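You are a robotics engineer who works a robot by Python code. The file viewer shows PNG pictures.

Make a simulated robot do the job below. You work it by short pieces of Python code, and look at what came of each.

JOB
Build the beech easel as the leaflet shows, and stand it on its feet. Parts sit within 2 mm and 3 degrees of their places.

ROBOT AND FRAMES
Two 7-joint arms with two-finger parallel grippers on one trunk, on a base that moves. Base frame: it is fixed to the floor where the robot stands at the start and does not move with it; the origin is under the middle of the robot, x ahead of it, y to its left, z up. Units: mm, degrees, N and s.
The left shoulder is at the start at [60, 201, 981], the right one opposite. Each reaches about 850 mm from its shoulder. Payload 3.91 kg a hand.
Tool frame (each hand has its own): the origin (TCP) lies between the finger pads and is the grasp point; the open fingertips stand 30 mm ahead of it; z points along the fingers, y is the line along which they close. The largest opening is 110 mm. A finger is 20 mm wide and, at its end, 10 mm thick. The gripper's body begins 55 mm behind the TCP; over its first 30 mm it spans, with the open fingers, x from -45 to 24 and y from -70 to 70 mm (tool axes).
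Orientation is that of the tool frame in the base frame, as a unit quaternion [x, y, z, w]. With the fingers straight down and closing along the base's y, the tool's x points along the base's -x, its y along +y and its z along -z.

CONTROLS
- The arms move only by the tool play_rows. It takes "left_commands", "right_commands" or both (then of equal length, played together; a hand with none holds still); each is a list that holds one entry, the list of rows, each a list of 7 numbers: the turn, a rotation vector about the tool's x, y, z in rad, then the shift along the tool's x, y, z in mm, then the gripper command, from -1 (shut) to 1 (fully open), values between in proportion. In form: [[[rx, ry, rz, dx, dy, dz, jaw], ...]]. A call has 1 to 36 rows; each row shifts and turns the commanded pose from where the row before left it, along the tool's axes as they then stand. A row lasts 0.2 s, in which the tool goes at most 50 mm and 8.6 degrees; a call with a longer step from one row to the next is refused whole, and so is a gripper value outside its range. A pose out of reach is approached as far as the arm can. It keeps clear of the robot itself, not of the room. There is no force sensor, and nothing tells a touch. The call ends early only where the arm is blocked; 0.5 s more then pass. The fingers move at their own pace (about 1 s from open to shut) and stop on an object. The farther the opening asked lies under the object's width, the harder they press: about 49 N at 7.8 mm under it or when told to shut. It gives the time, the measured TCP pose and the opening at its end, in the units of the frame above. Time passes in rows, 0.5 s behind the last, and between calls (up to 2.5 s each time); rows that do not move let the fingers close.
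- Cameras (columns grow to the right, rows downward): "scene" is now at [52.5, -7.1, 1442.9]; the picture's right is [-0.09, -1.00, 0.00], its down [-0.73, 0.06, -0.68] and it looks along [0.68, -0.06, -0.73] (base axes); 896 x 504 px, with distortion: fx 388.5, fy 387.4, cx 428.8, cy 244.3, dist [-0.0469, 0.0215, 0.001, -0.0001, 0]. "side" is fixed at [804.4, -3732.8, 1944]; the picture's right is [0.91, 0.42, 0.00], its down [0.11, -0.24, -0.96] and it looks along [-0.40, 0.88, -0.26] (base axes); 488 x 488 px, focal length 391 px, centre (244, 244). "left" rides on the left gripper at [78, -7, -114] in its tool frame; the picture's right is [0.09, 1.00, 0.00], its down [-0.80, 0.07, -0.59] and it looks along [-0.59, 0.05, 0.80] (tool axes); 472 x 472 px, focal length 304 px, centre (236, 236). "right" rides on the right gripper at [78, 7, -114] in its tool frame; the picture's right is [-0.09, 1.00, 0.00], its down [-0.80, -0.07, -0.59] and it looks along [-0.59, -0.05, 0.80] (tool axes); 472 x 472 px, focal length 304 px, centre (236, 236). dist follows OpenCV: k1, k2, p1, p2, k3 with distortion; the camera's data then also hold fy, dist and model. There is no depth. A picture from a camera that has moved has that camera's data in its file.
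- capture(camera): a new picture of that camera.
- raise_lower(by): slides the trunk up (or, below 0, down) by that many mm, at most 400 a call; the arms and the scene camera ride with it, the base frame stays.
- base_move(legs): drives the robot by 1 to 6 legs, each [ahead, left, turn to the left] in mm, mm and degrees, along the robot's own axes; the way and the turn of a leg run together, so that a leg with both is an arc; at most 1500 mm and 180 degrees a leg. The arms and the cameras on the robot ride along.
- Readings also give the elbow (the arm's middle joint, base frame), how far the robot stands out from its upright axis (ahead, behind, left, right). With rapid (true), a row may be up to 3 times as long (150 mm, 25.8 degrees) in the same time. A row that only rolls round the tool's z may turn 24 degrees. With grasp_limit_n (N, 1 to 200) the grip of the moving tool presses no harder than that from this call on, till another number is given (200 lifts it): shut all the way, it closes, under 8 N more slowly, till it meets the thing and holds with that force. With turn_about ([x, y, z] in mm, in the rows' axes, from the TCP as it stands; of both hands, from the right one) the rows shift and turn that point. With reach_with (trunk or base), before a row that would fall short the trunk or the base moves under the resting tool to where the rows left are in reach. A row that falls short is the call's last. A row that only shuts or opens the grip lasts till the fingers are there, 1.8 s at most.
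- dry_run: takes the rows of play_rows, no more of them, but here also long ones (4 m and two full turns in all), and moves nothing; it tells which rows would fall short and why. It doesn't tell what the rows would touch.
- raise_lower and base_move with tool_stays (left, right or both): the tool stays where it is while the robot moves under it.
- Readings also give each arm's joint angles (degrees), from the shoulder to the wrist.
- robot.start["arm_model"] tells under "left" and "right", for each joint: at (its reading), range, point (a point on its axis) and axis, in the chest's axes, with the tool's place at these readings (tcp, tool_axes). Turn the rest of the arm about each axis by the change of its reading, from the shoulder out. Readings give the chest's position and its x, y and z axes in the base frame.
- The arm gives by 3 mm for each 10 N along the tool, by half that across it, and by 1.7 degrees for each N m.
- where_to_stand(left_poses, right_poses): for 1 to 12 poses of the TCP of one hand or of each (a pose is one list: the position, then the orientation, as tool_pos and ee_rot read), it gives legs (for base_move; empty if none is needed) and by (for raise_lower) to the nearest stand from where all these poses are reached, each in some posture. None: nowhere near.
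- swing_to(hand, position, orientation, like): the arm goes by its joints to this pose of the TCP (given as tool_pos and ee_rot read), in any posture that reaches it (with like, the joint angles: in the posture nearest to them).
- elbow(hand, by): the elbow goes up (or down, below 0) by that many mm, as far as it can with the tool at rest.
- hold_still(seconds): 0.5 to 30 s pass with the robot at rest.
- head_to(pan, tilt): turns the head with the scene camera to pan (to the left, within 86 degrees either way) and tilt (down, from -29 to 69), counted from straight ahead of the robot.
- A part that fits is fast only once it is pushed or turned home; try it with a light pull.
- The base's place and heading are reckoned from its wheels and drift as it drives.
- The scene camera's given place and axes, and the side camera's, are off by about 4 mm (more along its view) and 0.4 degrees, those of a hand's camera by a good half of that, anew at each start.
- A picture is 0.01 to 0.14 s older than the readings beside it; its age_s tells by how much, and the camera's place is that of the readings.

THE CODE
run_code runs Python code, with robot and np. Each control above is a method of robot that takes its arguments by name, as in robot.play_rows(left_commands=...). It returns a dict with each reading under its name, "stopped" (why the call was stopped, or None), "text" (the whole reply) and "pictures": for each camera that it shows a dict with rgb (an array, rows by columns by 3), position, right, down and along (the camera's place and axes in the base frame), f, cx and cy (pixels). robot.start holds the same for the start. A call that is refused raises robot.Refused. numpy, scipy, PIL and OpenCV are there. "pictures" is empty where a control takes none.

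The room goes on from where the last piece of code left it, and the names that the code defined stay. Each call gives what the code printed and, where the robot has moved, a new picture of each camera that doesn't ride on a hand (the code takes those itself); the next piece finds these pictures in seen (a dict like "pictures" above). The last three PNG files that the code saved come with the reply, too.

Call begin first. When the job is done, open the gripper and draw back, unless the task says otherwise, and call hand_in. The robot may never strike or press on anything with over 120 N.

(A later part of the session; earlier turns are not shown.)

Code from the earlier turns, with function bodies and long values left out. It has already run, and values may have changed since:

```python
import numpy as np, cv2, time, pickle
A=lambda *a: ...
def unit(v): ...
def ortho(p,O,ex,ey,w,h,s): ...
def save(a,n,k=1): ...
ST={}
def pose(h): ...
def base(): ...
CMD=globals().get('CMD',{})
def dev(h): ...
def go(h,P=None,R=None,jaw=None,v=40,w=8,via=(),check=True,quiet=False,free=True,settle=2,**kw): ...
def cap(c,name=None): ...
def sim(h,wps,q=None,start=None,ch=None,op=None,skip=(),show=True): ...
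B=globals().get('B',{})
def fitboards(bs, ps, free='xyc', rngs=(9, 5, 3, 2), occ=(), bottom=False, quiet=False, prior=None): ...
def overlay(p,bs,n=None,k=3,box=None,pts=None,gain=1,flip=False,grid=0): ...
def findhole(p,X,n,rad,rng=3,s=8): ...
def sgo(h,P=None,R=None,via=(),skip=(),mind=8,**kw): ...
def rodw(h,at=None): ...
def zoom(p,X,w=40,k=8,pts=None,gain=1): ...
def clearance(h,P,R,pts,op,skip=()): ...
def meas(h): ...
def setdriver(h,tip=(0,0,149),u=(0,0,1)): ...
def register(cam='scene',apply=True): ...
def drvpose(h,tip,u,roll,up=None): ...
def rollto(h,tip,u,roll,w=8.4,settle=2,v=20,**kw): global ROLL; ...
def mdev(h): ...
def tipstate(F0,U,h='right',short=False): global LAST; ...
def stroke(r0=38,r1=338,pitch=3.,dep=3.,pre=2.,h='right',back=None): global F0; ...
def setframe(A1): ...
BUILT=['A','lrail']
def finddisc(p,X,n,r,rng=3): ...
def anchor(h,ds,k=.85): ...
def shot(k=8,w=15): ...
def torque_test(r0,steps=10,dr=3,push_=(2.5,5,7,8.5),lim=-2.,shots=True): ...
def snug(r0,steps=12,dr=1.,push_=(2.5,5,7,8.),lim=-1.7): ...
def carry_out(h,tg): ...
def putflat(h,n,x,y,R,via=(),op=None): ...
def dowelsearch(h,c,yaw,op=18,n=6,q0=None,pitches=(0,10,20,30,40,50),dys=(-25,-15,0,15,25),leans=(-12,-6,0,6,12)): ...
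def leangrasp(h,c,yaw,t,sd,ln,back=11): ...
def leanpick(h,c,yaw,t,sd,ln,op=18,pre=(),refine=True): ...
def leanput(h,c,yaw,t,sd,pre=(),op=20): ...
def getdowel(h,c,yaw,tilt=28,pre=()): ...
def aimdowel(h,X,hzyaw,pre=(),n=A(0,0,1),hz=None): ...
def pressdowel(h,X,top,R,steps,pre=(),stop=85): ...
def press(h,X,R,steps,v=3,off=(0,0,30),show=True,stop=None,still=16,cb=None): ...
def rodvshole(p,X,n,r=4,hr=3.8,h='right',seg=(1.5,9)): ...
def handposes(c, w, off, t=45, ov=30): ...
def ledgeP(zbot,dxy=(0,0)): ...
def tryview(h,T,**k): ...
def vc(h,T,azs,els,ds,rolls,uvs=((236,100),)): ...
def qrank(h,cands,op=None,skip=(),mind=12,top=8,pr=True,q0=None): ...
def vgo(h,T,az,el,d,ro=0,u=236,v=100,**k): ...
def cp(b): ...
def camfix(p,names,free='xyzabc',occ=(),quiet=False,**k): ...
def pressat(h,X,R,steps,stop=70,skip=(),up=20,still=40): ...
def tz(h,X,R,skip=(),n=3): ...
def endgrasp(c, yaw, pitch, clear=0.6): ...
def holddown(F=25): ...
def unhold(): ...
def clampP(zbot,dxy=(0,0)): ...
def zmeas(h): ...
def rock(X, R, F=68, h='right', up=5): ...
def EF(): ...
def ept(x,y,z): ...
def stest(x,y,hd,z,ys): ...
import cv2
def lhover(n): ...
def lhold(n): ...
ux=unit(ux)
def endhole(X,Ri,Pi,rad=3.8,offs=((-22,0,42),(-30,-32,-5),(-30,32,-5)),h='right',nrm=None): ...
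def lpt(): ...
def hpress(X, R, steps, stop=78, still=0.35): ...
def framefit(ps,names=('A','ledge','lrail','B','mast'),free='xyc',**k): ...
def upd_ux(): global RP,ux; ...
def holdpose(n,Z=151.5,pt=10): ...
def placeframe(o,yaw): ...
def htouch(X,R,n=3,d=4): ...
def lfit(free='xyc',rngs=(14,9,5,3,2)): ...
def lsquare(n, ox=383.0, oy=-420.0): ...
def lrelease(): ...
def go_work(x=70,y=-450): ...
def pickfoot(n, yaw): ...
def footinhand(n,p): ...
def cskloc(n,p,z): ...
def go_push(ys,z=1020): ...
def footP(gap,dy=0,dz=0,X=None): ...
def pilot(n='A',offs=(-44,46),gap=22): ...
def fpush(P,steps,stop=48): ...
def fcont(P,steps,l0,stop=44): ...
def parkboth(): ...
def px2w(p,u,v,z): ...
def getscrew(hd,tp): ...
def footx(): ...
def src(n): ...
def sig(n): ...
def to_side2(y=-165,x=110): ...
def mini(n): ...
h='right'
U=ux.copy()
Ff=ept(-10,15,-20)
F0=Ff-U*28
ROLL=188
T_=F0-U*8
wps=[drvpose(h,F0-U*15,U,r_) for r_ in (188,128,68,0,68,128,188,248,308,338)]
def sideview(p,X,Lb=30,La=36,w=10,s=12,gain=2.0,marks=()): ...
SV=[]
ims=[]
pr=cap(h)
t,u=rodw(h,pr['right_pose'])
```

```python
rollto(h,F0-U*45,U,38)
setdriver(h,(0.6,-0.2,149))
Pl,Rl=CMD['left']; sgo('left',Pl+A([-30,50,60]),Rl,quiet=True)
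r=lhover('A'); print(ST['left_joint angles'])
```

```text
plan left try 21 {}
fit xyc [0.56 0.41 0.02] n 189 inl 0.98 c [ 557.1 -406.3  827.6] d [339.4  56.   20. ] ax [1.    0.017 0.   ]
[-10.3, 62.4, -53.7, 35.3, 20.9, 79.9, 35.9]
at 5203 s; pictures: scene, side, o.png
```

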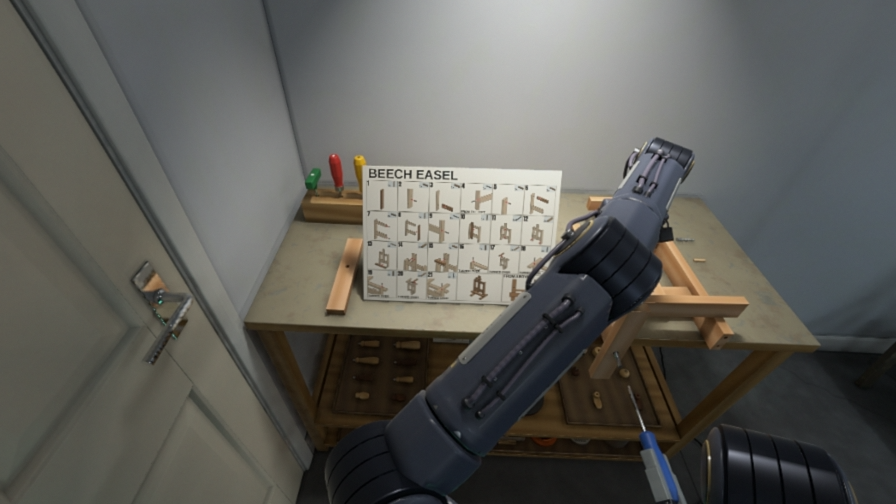

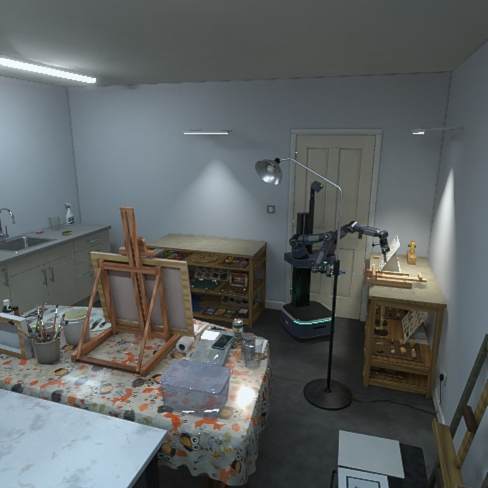

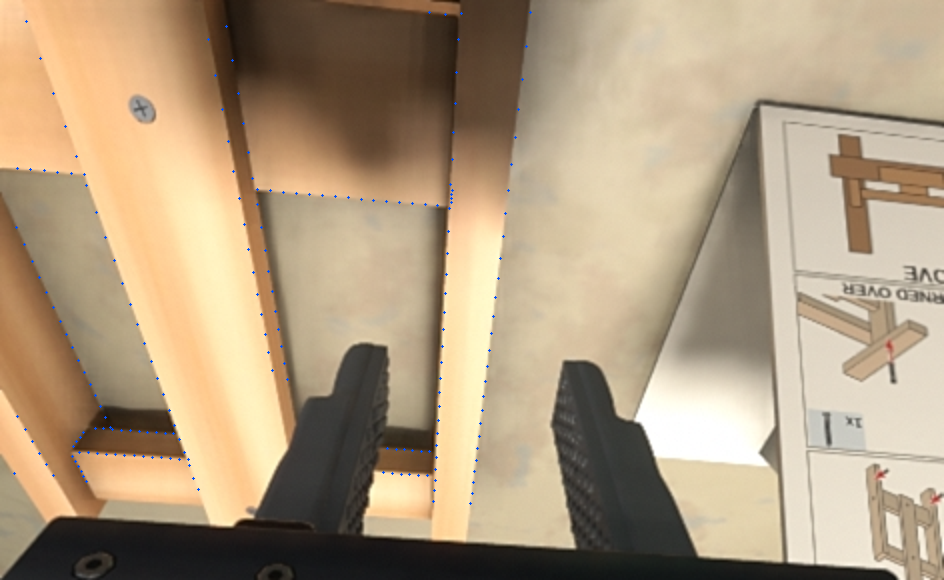

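```python
setframe(r[0]); upd_ux(); lhold('A')
Ff=ept(-10,15,-20); U=ux.copy(); F0=Ff-U*28.5+A([0,0,-1.7])
HS=[]
for r_,off in ((0,A([0,0,-9.])),(90,A([0,9.,0]))):
    rollto(h,F0-U*22+off,U,r_); pr=cap(h); HS.append(pr)
obs=[];ims=[]
for pr in HS:
    X,rr,sc,a=finddisc(pr,F0,-U,5.0,rng=3); print(X.round(2),rr,round(sc,2))
    X2,rr,sc,a=findhole(pr,Ff,-U,5.2,rng=3) ; print(' csk',X2.round(2),rr,round(sc,2))
    t,u=rodw(h,pr['right_pose'])
    ims.append(zoom(pr,F0,24,14,pts=[t,F0,X,Ff],gain=2))
save(np.hstack(ims),'r.png'); print(F0,Ff)
```

```text
left at [ 538.1 -407.7  842.9] err [-0.5 -1.   0.3] rot [-0.1  0.1  0.1] open 44.0 elb [ 244. -245. 1129.] 
left opening 19.7 dev [ 0.8 -0.9 -0.2] [-0.4  0.1 -0. ]
[ 338.69 -412.41  809.4 ] 4.800000000000001 0.01
 csk [ 367.14 -409.18  812.35] 5.800000000000002 0.19
[ 338.7  -412.66  810.02] 5.400000000000001 0.04
 csk [ 367.15 -409.43  813.72] 5.400000000000001 0.16
[ 338.653 -410.037  810.9  ] [ 367.149 -409.554  812.6  ]
at 5212 s; pictures: scene, side, r.png
```

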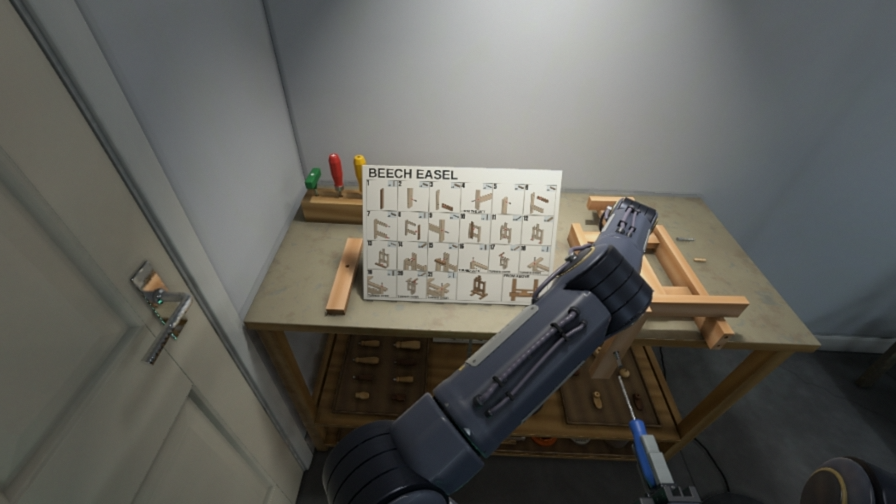

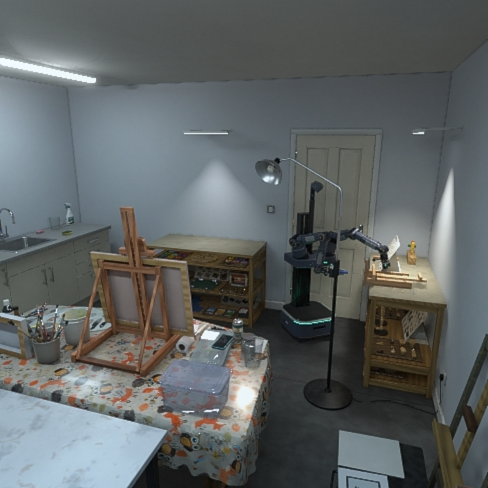

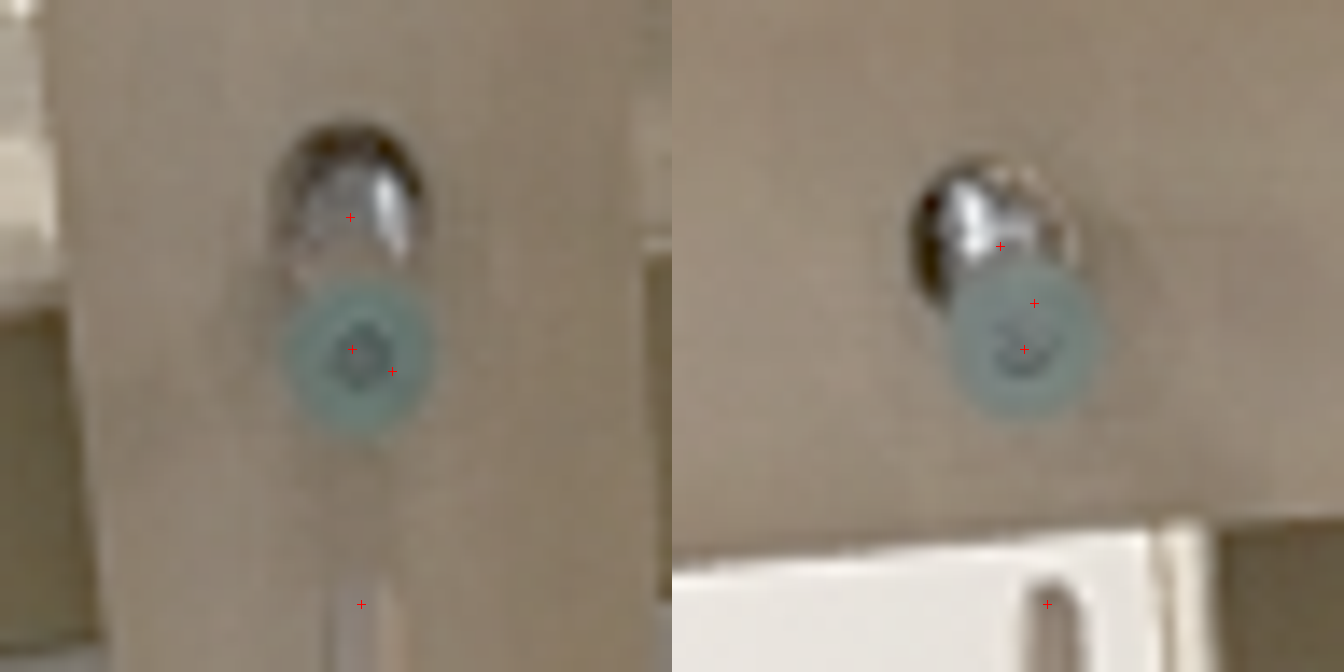

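```python
F0=F0+A([0,-.45,-.3])
rollto(h,F0-U*8,U,38); ds=[mdev(h)]; rollto(h,F0-U*6,U,38); ds.append(mdev(h)); anchor(h,ds); rollto(h,F0-U*4,U,38,v=2); print(tipstate(F0,U))
for s in (-2,0,2,3.5):
    rollto(h,F0+U*s,U,38,v=1.5); print(tipstate(F0,U),dev('left')[0])
pr=cap(h); t,u=rodw(h,pr['right_pose']); ims=[zoom(pr,F0,24,14,pts=[t,F0,Ff],gain=2)]
for r_ in (53,68,83,98):
    rollto(h,F0+U*4.5,U,r_,w=4,v=1.5); print(tipstate(F0,U),dev('left')[0])
pr=cap(h); t,u=rodw(h,pr['right_pose']); ims.append(zoom(pr,F0,24,14,pts=[t,F0,Ff],gain=2))
save(np.hstack(ims),'r.png')
```

```text
[r38 c-4.0 w-2.9 lat[ 0.  -1.5 -0.4] tw-0.01]
[r38 c-2.0 w-2.5 lat[-0.   0.5 -0.8] tw0.05] [ 0.6 -1.  -0.1]
[r38 c-0.0 w0.3 lat[ 0.  -0.1  0.5] tw0.03] [ 0.6 -1.  -0.1]
[r38 c2.0 w1.5 lat[-0.   0.4 -0.5] tw0.06] [ 0.6 -1.  -0.2]
[r38 c3.5 w3.5 lat[-0.   0.3 -0.4] tw0.01] [ 0.6 -1.  -0.2]
[r53 c4.5 w3.8 lat[ 0.  -1.2  1. ] tw-0.19] [ 0.6 -1.1 -0.2]
[r68 c4.5 w4.0 lat[-0.   0.4  0.4] tw-0.29] [ 0.7 -1.2 -0.1]
[r83 c4.5 w3.6 lat[ 0.  -0.7  0.6] tw-0.20] [ 0.7 -1.2 -0.2]
[r98 c4.5 w4.2 lat[ 0.  -1.1  0.8] tw-0.09] [ 0.8 -1.3 -0.1]
at 5225 s; pictures: scene, side, r.png
```

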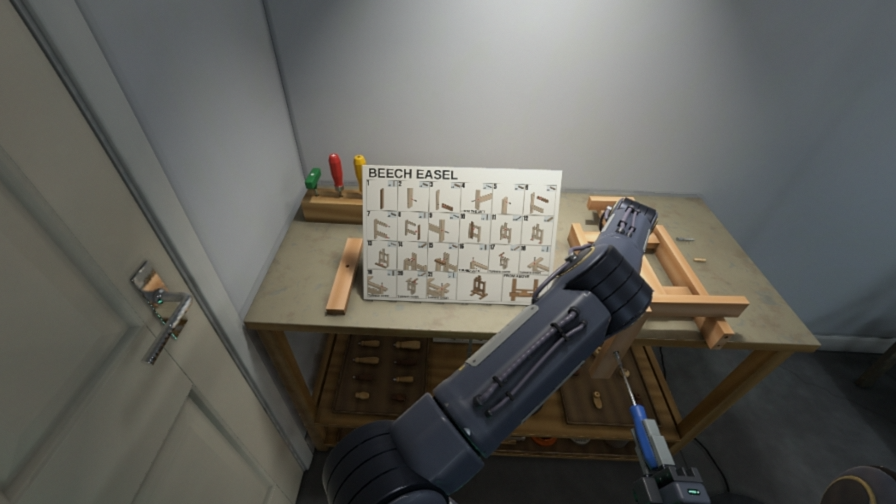

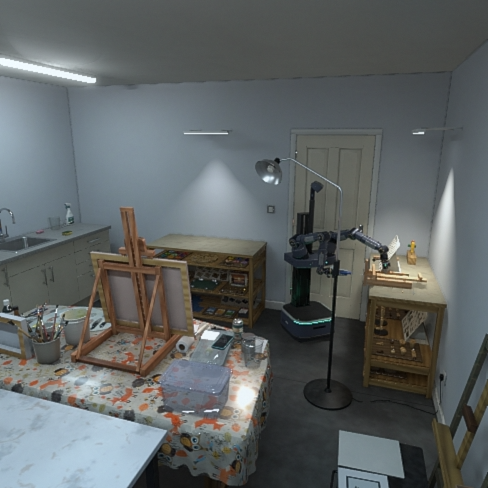

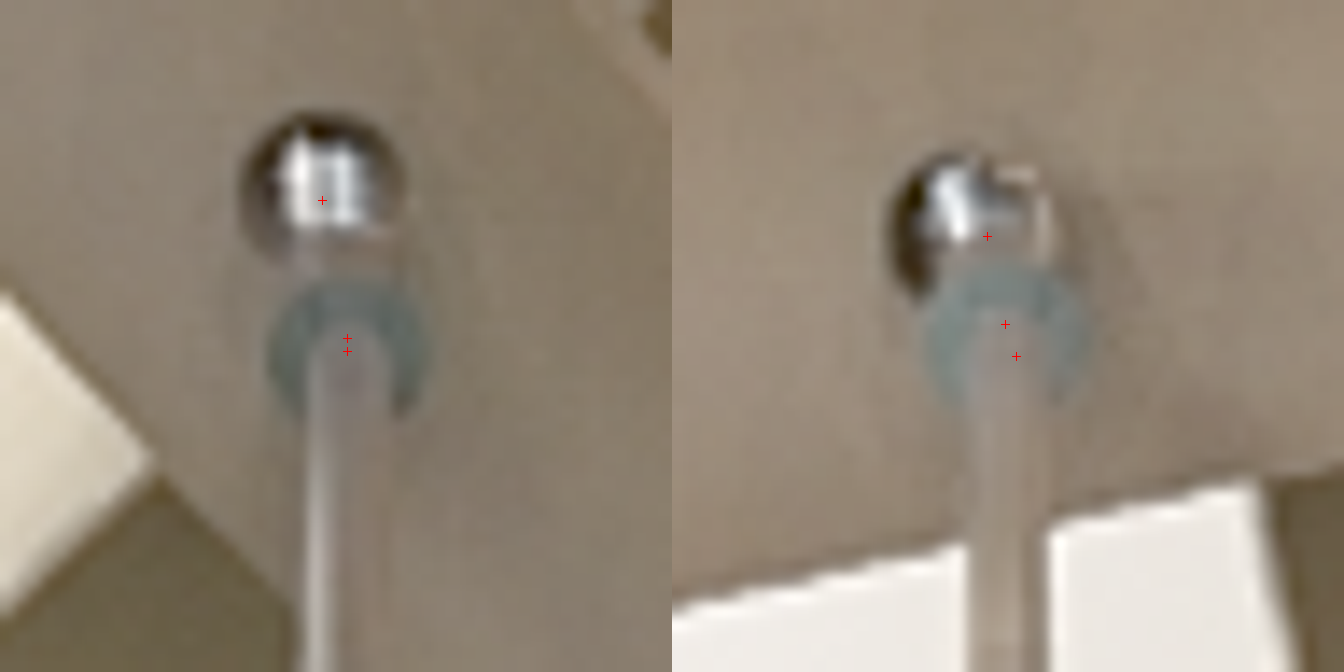

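```python
F0=F0+A([0,.3,1.5])
rollto(h,F0+U*5.5,U,98,v=1); print(tipstate(F0,U),dev('left')[0])
for r_ in (128,158,188,228,278,338):
    rollto(h,F0+U*(6.2+(r_-98)/120),U,r_,w=6,v=1.5); print(tipstate(F0,U),dev('left')[0],ST['right_opening'])
pr=cap(h); t,u=rodw(h,pr['right_pose']); ims=[zoom(pr,F0,24,14,pts=[t,F0,Ff],gain=2)]
ps=cap('scene'); ims.append(zoom(ps,F0,24,14,pts=[t,F0,Ff],gain=2))
save(np.hstack(ims),'r.png')
```

```text
[r98 c5.5 w4.7 lat[ 0.  -1.9 -1.2] tw-0.06] [ 1.  -1.3 -0.2]
[r128 c6.4 w4.3 lat[ 0.  -0.6  0.3] tw-0.18] [ 0.6 -1.  -1. ] 26.7
[r158 c6.7 w5.4 lat[ 0.  -0.4 -0.1] tw-0.20] [ 0.7 -1.2 -1. ] 26.7
[r188 c6.9 w5.7 lat[-0.   0.1 -0.5] tw-0.23] [ 0.7 -1.2 -1. ] 26.7
[r228 c7.3 w5.9 lat[ 0.  -0.3 -0.3] tw-0.30] [ 0.8 -1.2 -0.9] 26.7
[r278 c7.7 w7.1 lat[ 0.  -0.  -0.5] tw-0.19] [ 0.7 -1.2 -1. ] 26.7
[r338 c8.2 w7.3 lat[ 0.  -0.5  0.8] tw-0.15] [ 0.7 -1.2 -1. ] 26.7
at 5237 s; pictures: scene, side, r.png
```

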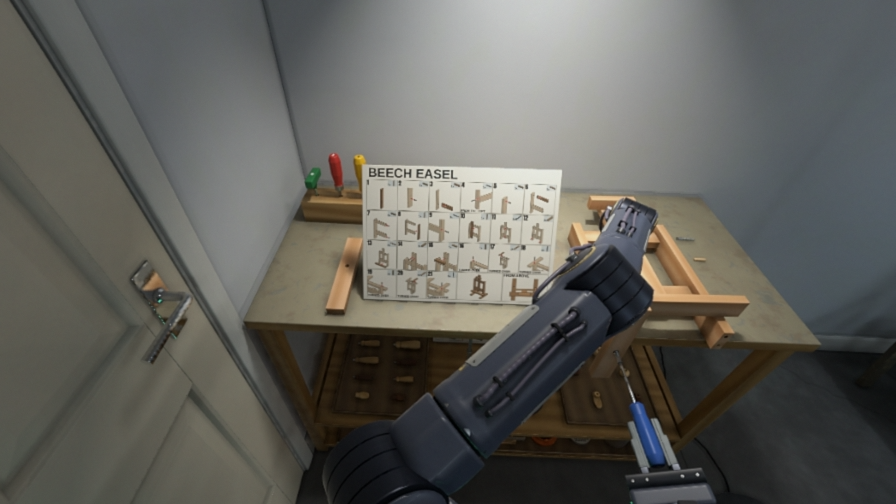

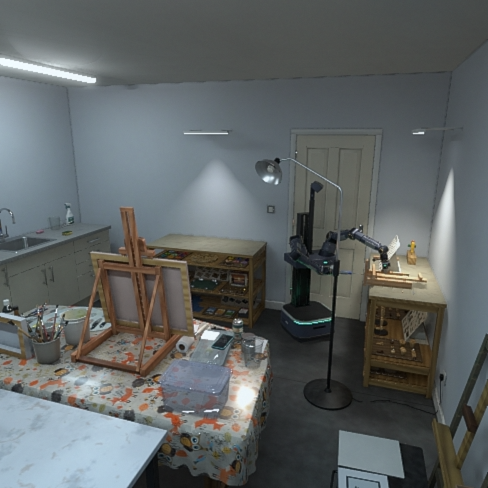

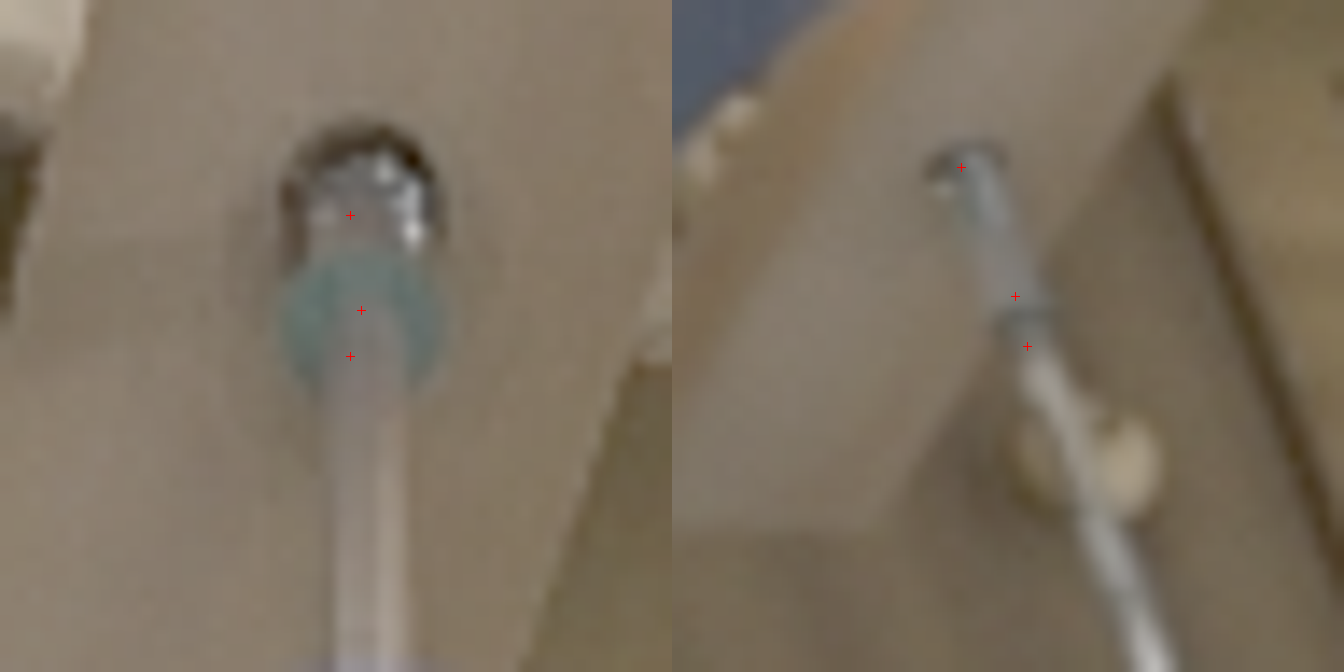

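```python
F0=F0+U*3.8
rollto(h,F0+U*3,U,337.5,v=2,settle=1); rollto(h,F0-U*6,U,337.5,v=2.5,settle=1); print(tipstate(F0,U))
rollto(h,F0-U*6,U,38); ds=[mdev(h)]; rollto(h,F0-U*4.5,U,38); ds.append(mdev(h)); anchor(h,ds); rollto(h,F0-U*2.5,U,38,v=2)
for i in range(2):
    print(stroke(38,338,3.0), 'proud',round((Ff-F0)@U,1),ST['right_opening'],dev('left')[0])
pr=cap(h); t,u=rodw(h,pr['right_pose']); ims=[zoom(pr,F0,24,14,pts=[t,F0,Ff],gain=2)]
ps=cap('scene'); ims.append(zoom(ps,F0,24,14,pts=[t,F0,Ff],gain=2))
save(np.hstack(ims),'r.png')
```

```text
[r337 c-6.0 w-4.8 lat[ 0.  -0.9 -1.7] tw-0.13]
[r38 c2.5 w-0.0 lat[ 0.  -0.8 -0.6] tw0.09] [r98 c5.5 w0.6 lat[ 0.  -0.1 -2.2] tw0.29] [r338 c7.5 w2.4 lat[-0.1  3.6  1.6] tw0.06] [r336 c-6.0 w-4.5 lat[ 0.  -0.6 -0.9] tw0.08] anch [ 0.82 -0.39 -0.57  0.09 -0.01 -0.02]
(np.float64(0.5703581189933938), np.float64(2.4410569993808164), np.float64(0.06204843384628042)) proud 22.2 26.7 [ 0.3  0.5 -0.2]
[r38 c2.5 w-1.7 lat[ 0.  -0.5 -0.2] tw0.41] [r98 c5.5 w0.6 lat[-0.   0.7 -0.8] tw0.15] [r338 c7.5 w1.6 lat[-0.   2.3  3. ] tw0.13] [r336 c-6.0 w-3.2 lat[ 0.  -0.4  0.7] tw-0.01] anch [ 1.08  0.08  0.44  0.08 -0.02 -0.1 ]
(np.float64(0.5616965817609264), np.float64(1.5592888476638673), np.float64(0.12835422016197362)) proud 19.7 26.7 [ 0.8 -0.3  1.1]
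at 5292 s; pictures: scene, side, r.png
```

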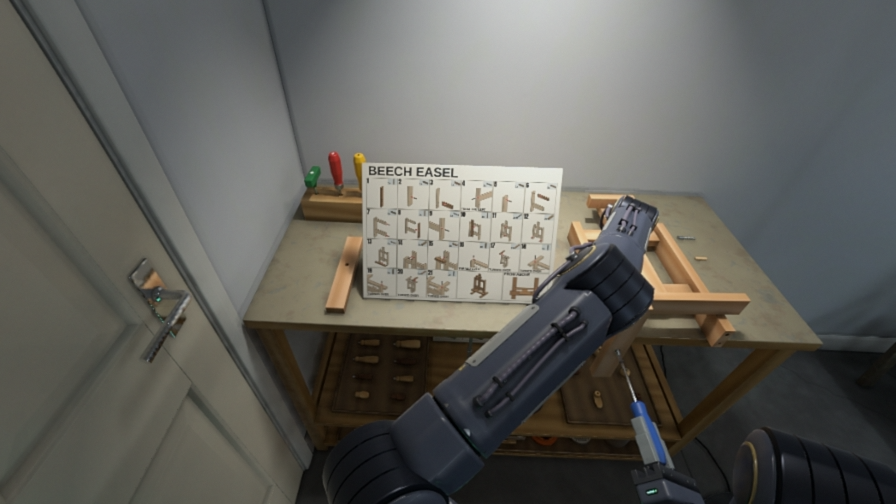

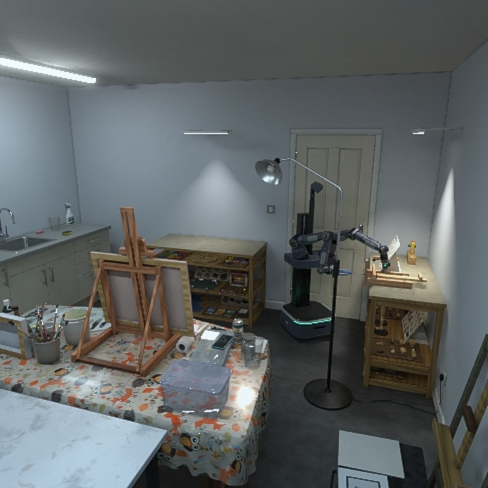

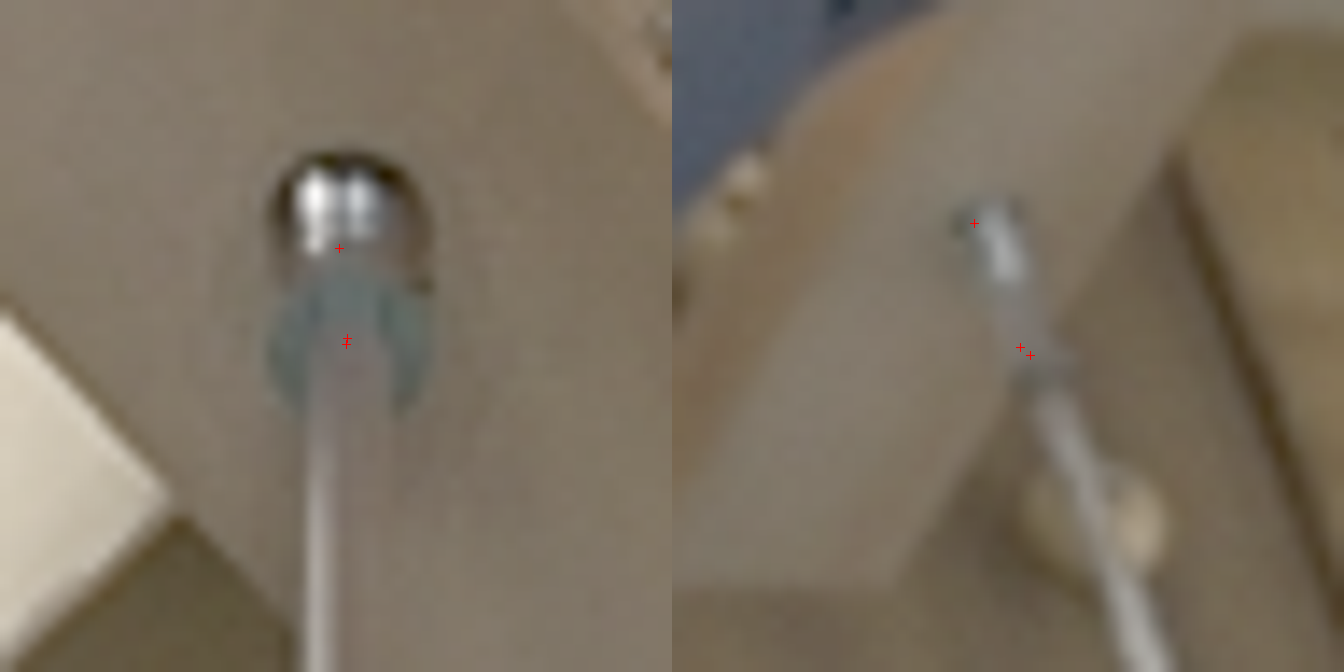

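```python
print(tipstate(F0,U),ST['chest position'],dev('left'))
F0=F0-U*5
rollto(h,F0-U*8,U,38,v=3); print(tipstate(F0,U),ST['chest position'],dev('left'))
def headlook(F,roll,back=20,side=9):
    P,R=drvpose(h,F,U,roll)
    rollto(h,F-U*back-R[:,0]*side,U,roll); pr=cap(h); t,u=rodw(h,pr['right_pose'])
    return pr,zoom(pr,F,24,14,pts=[t,F,Ff],gain=2)
a=[headlook(F0,38),headlook(F0,128)]
save(np.hstack([x[1] for x in a]),'r.png')
```

```text
[r38 c-2.5 w-1.3 lat[ 0.  -0.9  0.7] tw0.02] [-144.9, -98.8, 1015.4] (array([ 0.8, -0.3,  1.1]), array([-0.4, -0.4,  0.2]))
[r38 c-8.0 w-6.0 lat[ 0.  -0.1 -0.8] tw0.27] [-144.8, -98.8, 1015.4] (array([ 0.8, -0.3,  1.2]), array([-0.4, -0.4,  0.2]))
at 5296 s; pictures: scene, side, r.png
```

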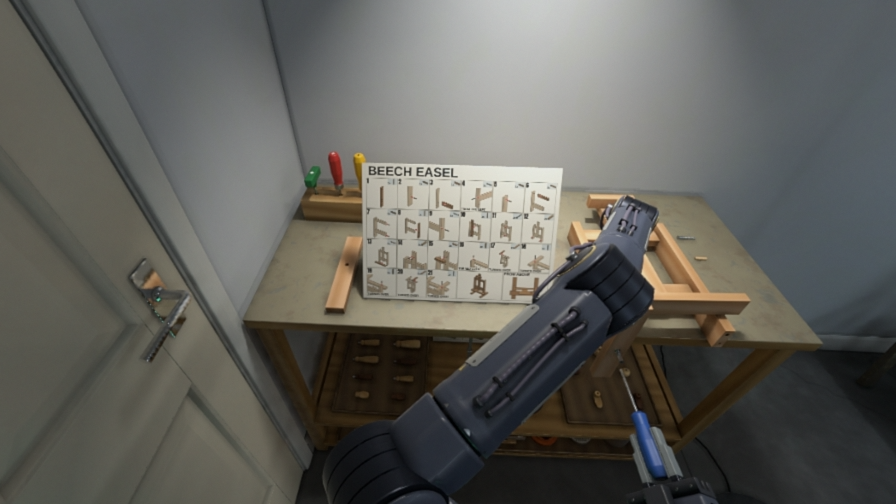

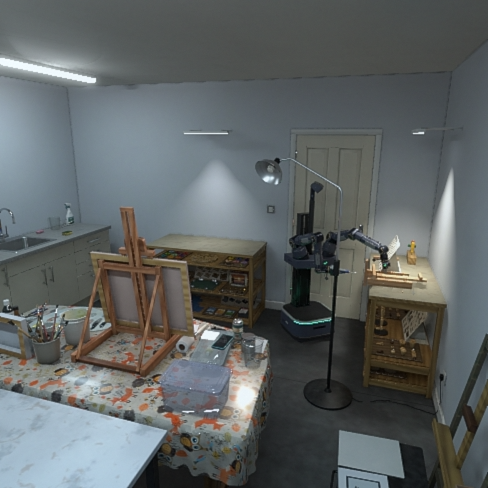

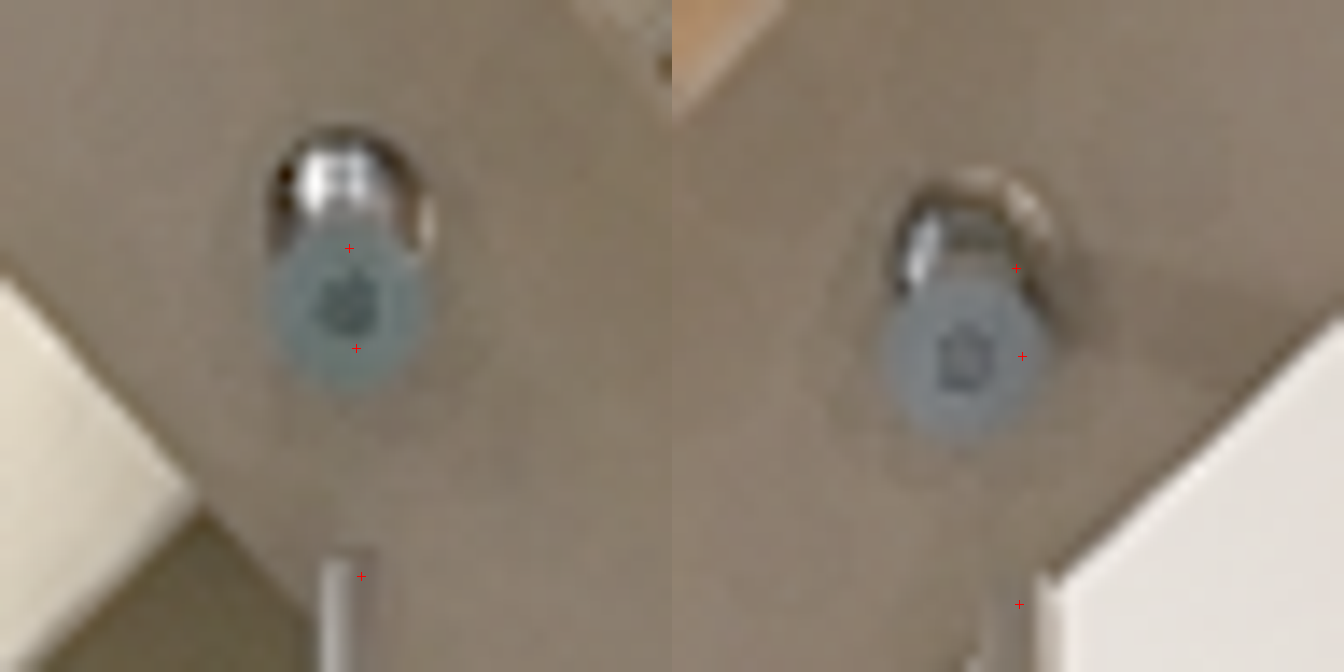

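```python
ps=cap('scene'); pl=cap('left'); pr=a[1][0]
print(base(),ST['chest position'],ST['robot x, y, heading'])
r=fitboards([cp(B[k]) for k in BUILT],[ps],free='xyzabc'); overlay(ps,r,'o.png',k=3,box=(540,170,860,390))
r2=fitboards([cp(B[k]) for k in BUILT],[a[0][0],a[1][0]],free='xyzabc'); overlay(a[0][0],r2,'o2.png',k=2)
r3=fitboards([cp(B[k]) for k in BUILT],[pl],free='xyzabc')
register('scene',apply=False); print(pose('left')[0],CMD['left'][0])
```

```text
(array([-149.8,  -70.1]), np.float64(-52.59), 1015.4) [-144.9, -99.0, 1015.4] [-148.1, -96.2, -41.0]
fit xyzabc [ 0.76 -0.84 -0.89 -0.23 -0.45  0.5 ] n 313 inl 0.89 c [ 557.9 -407.2  826.7] d [339.4  56.   20. ] ax [1.    0.026 0.008]
fit xyzabc [1.56 0.   1.46 0.03 0.53 0.65] n 339 inl 0.84 c [ 558.7 -406.3  829.1] d [339.4  56.   20. ] ax [ 1.     0.028 -0.009]
fit xyzabc [ 0.23 -0.77  0.29  0.34 -0.5   0.53] n 67 inl 0.97 c [ 557.4 -407.1  827.9] d [339.4  56.   20. ] ax [1.    0.026 0.009]
register n 282 shift [ 1.34 -2.74  0.21] med res 0.26
[ 539.108 -407.187  843.9  ] [ 538.504 -406.866  842.655]
at 5296 s; pictures: o.png, o2.png
```

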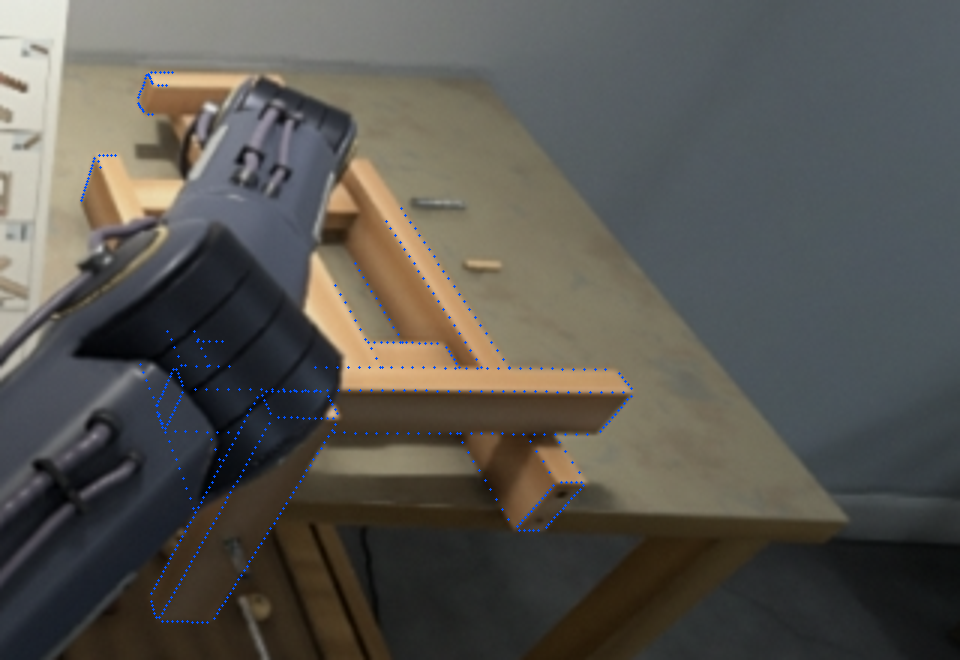

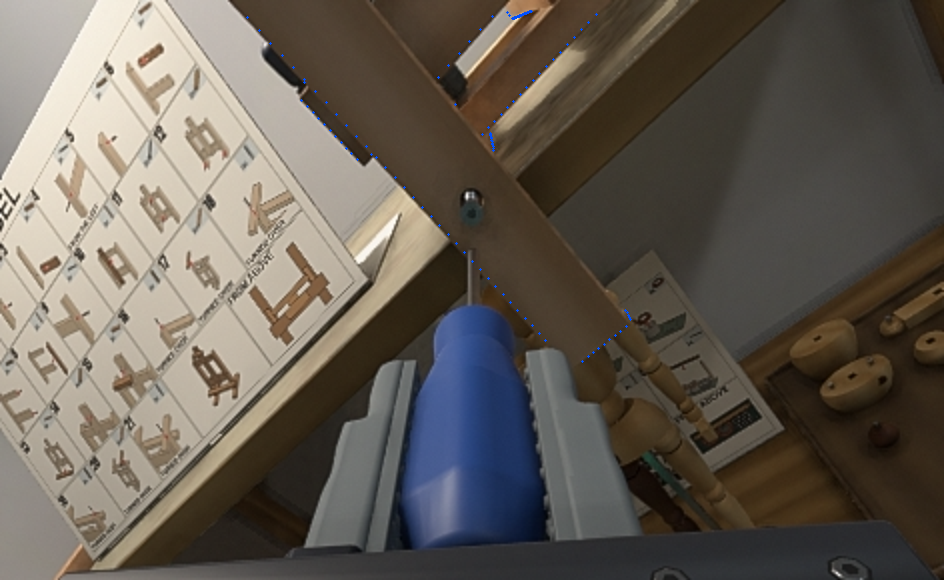

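```python
go('left',CMD['left'][0]+A([0,0,-3.]),CMD['left'][1],v=2,free=False)
def sock(F,roll,back=14,side=8,rng=5):
    P,R=drvpose(h,F,U,roll)
    rollto(h,F-U*back-R[:,0]*side,U,roll); pr=cap(h); t,u=rodw(h,pr['right_pose'])
    X,rr,sc,_=findhole(pr,F,-U,2.1,rng=rng)
    tc=rodw(h)[0]
    print('sock',roll,X.round(2),round(rr,1),round(sc,2),'meas-cmd',(t-tc).round(2))
    return X,X-(t-tc),zoom(pr,F,20,14,pts=[t,F,X],gain=2)
a=[sock(F0,128),sock(F0,38)]
save(np.hstack([x[2] for x in a]),'r.png'); print(F0,[x[1].round(2) for x in a])
```

```text
left at [ 539.  -407.2  843.8] err [ 0.5 -0.3  4.1] rot [-0.4 -0.4  0.2] open 19.7 elb [ 245. -248. 1126.] 
sock 128 [ 342.48 -411.87  813.72] 1.9 0.26 meas-cmd [1.43 0.38 0.44]
sock 38 [ 342.47 -411.12  812.85] 1.9 0.18 meas-cmd [ 0.62  0.86 -0.54]
[ 342.452 -410.122  812.1  ] [array([ 341.05, -412.25,  813.29]), array([ 341.85, -411.98,  813.39])]
at 5301 s; pictures: scene, side, r.png
```

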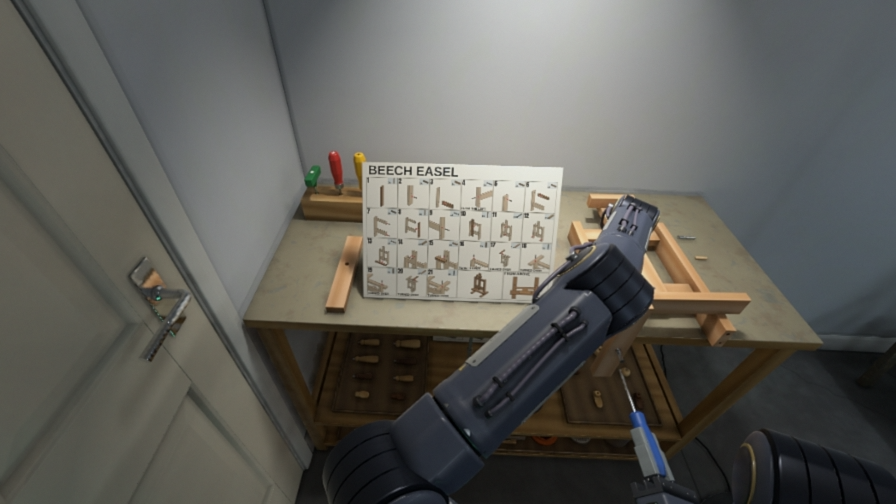

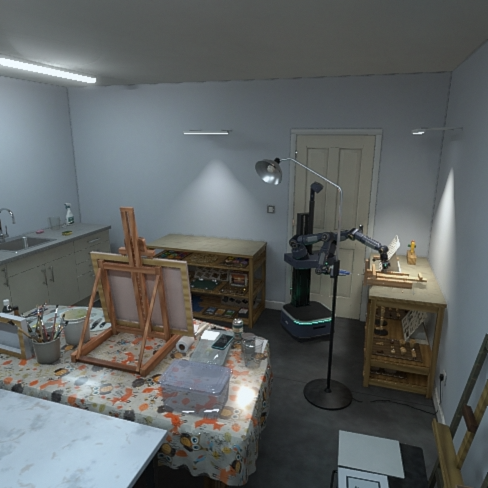

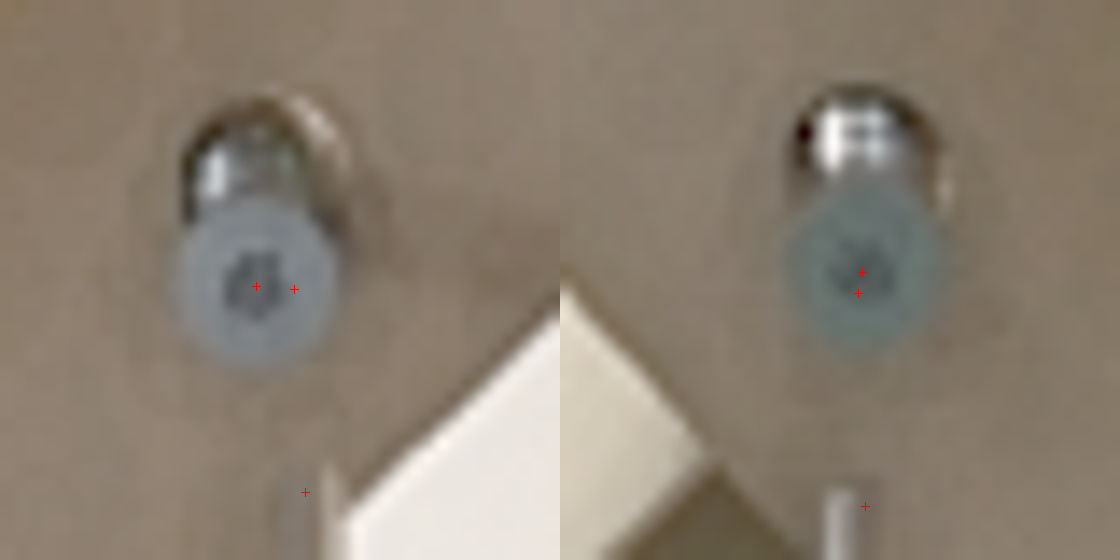

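```python
U=unit([1,.026,0]); Ff=Ff+A([0,-1.7,1.2])
def lat(v): return v-U*(v@U)
def engage(r0,dep=3.,look=True):
    global F0,ZI
    if look:
        X,Xc,ZI=sock(F0,r0,back=12,side=7,rng=3.5); d=lat(Xc-F0); assert np.linalg.norm(d)<3.6,d; F0=F0+d
    rollto(h,F0-U*5,U,r0); rollto(h,F0-U*2,U,r0,v=2,settle=1)
    o=[]
    def inq(tip,ro):
        rollto(h,tip,U,ro,v=2,w=4); o.append(tipstate(F0,U)); return LAST['s']-LAST['sc']
    lag=inq(F0+U*2.8,r0)
    if lag>-1.3: return True,o
    for dr,dy,dz in ((8,0,0),(-8,0,0),(0,.8,0),(0,0,.8),(0,-.8,0),(0,0,-.8),(20,0,0),(40,0,0)):
        lag=inq(F0+U*2.8+A([0,dy,dz]),r0+dr)
        if lag>-1.1: return True,o
    rollto(h,F0-U*6,U,ROLL,v=2); return False,o
def stroke2(r0=38,r1=338,pitch=3.,dep=3.,pre=2.,look=True):
    global F0
    ok,o=engage(r0,dep,look)
    if not ok: print('NOT ENGAGED',*o,sep='\n  '); return False
    adv=pitch*(r1-r0)/360; ra=ROLL+40
    rollto(h,F0+U*(dep+pre+(ra-r0)*pitch/360),U,ra,w=6); o.append(tipstate(F0,U))
    if LAST['s']<dep-1.8:
        rollto(h,F0-U*6,U,ROLL,v=2); print('NOT IN',*o,sep='\n  '); return False
    rollto(h,F0+U*(dep+pre+adv),U,r1); o.append(tipstate(F0,U)); tw=LAST['tw']; s2=LAST['s']
    F0=F0+U*adv
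    rollto(h,F0+U*dep,U,r1-2+tw,v=2,settle=1); rollto(h,F0-U*6,U,r1-2+tw,v=2.5,settle=1)
    print(*o,'| depth %.1f proud %.1f open %.1f'%(s2-adv,(Ff-F0)@U,ST[h+'_opening']),dev('left')[0],ST['chest position'][2])
    return True
F0=A([342.45,-412.1,813.35])
stroke2(look=False) and stroke2()
save(ZI,'r.png')
```

```text
[r38 c2.8 w3.4 lat[-0.   0.2  0.6] tw-0.10] [r78 c5.3 w4.0 lat[-0.   0.5 -0.2] tw-0.21] [r338 c7.5 w7.0 lat[ 0.  -0.3  0.2] tw-0.20] | depth 4.5 proud 22.2 open 26.7 [ 1.7 -0.8  2.3] 1022.7
sock 38 [ 344.95 -412.04  812.85] 2.1 0.21 meas-cmd [ 1.09 -0.5  -0.54]
[r38 c2.8 w4.6 lat[-0.   0.  -0.2] tw0.28] [r78 c5.3 w4.1 lat[ 0.  -0.9 -0.1] tw-0.20] [r338 c7.5 w6.7 lat[ 0.  -0.3 -0.2] tw-0.15] | depth 4.2 proud 19.7 open 26.7 [ 3.  -1.3  3.1] 1020.8
at 5336 s; pictures: scene, side, r.png
```

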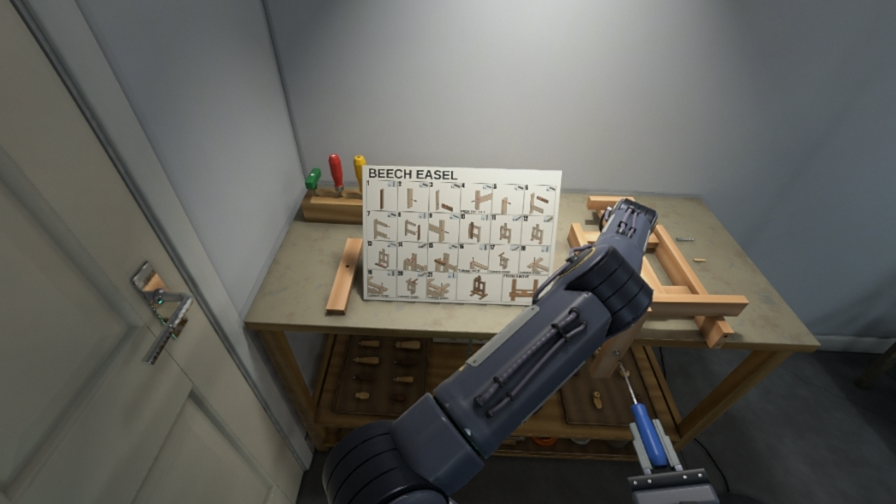

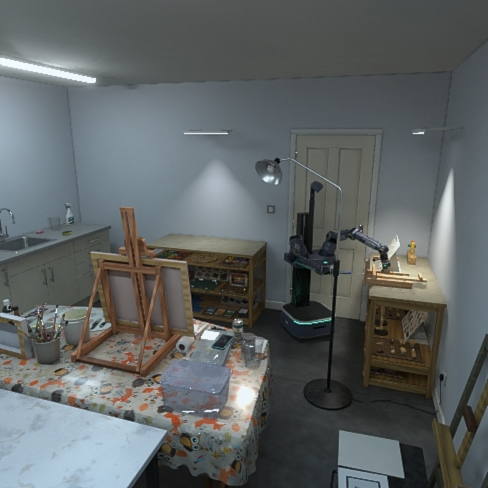

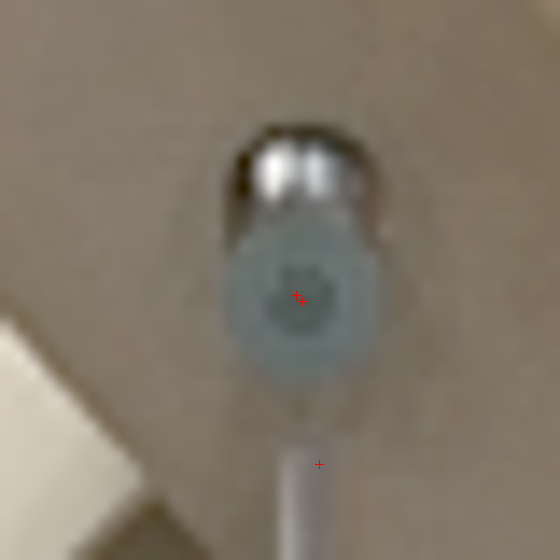

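```python
def proudlook(roll=38,side=110,back=14,Lb=30):
    P,R=drvpose(h,F0,U,roll)
    rollto(h,F0-U*back,U,roll); rollto(h,F0-U*back+R[:,0]*side,U,roll,v=15); pr=cap(h)
    rollto(h,F0-U*back,U,roll,v=15)
    return pr,sideview(pr,F0+U*((Ff-F0)@U),Lb=Lb+10,La=14,w=10,s=14,gain=2,marks=[F0]),zoom(pr,F0+U*8,24,14,pts=[F0],gain=2)
pr,a1,a2=proudlook(); save(a1,'z.png'); save(a2,'r.png'); print(dev('left'))
```

```text
(array([ 2.4, -1.4,  3.1]), array([-0.4, -0.5,  0.1]))
at 5349 s; pictures: scene, side, z.png, r.png
```

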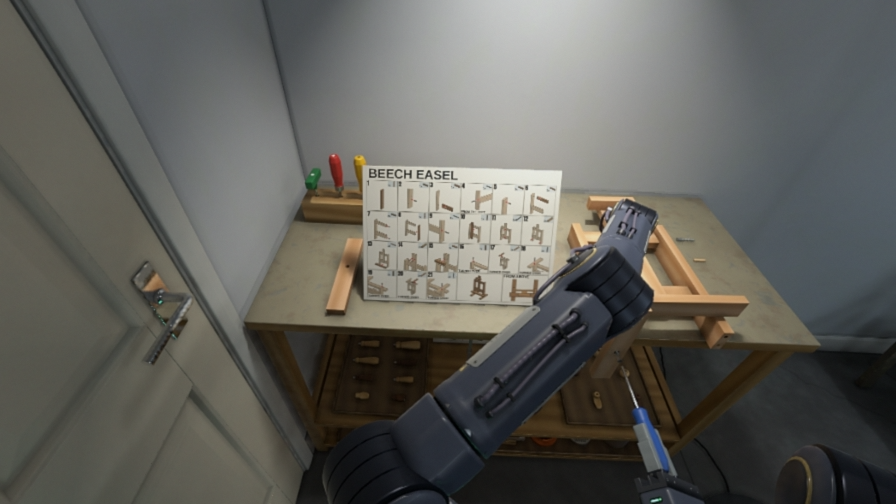

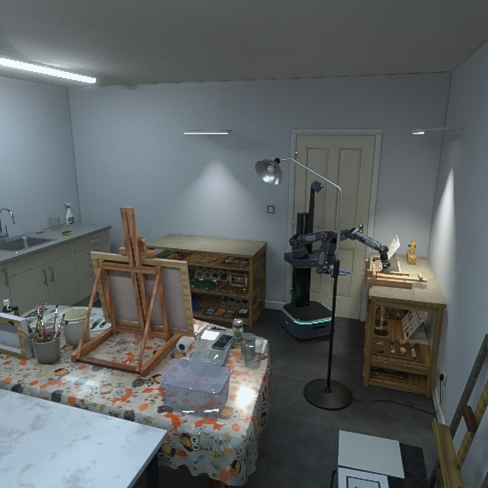

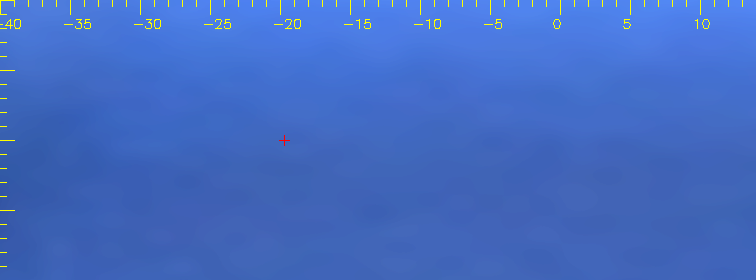

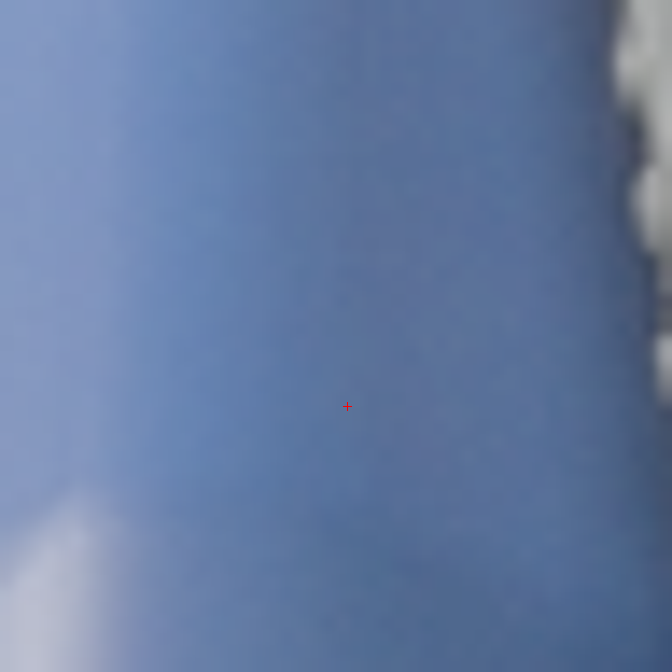

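```python
def proudlook(roll=38,off=(0,-150,40),back=14,Lb=30):
    rollto(h,F0-U*back,U,ROLL,v=4); rollto(h,F0-U*back,U,roll); rollto(h,F0-U*back+A(off),U,roll,v=20); pr=cap(h)
    rollto(h,F0-U*back,U,roll,v=20)
    return pr,sideview(pr,F0+U*((Ff-F0)@U),Lb=Lb+10,La=18,w=10,s=14,gain=2,marks=[F0]),zoom(pr,F0+U*8,24,14,pts=[F0],gain=2)
print(sim(h,[drvpose(h,F0-U*14+A([0,-150,40]),U,38)],show=False))
pr,a1,a2=proudlook(); save(a1,'z.png'); save(a2,'r.png'); print(dev('left'))
```

```text
(array([  -6.236,   68.748,  -19.458,   93.528,  -56.749,  -78.008, -127.738]), np.float64(3.875259930711951e-09), {'f1': (38, 'held'), 'scr': (30, 'held')})
(array([ 2.4, -1.5,  3.1]), array([-0.4, -0.5,  0.1]))
at 5354 s; pictures: scene, side, z.png, r.png
```

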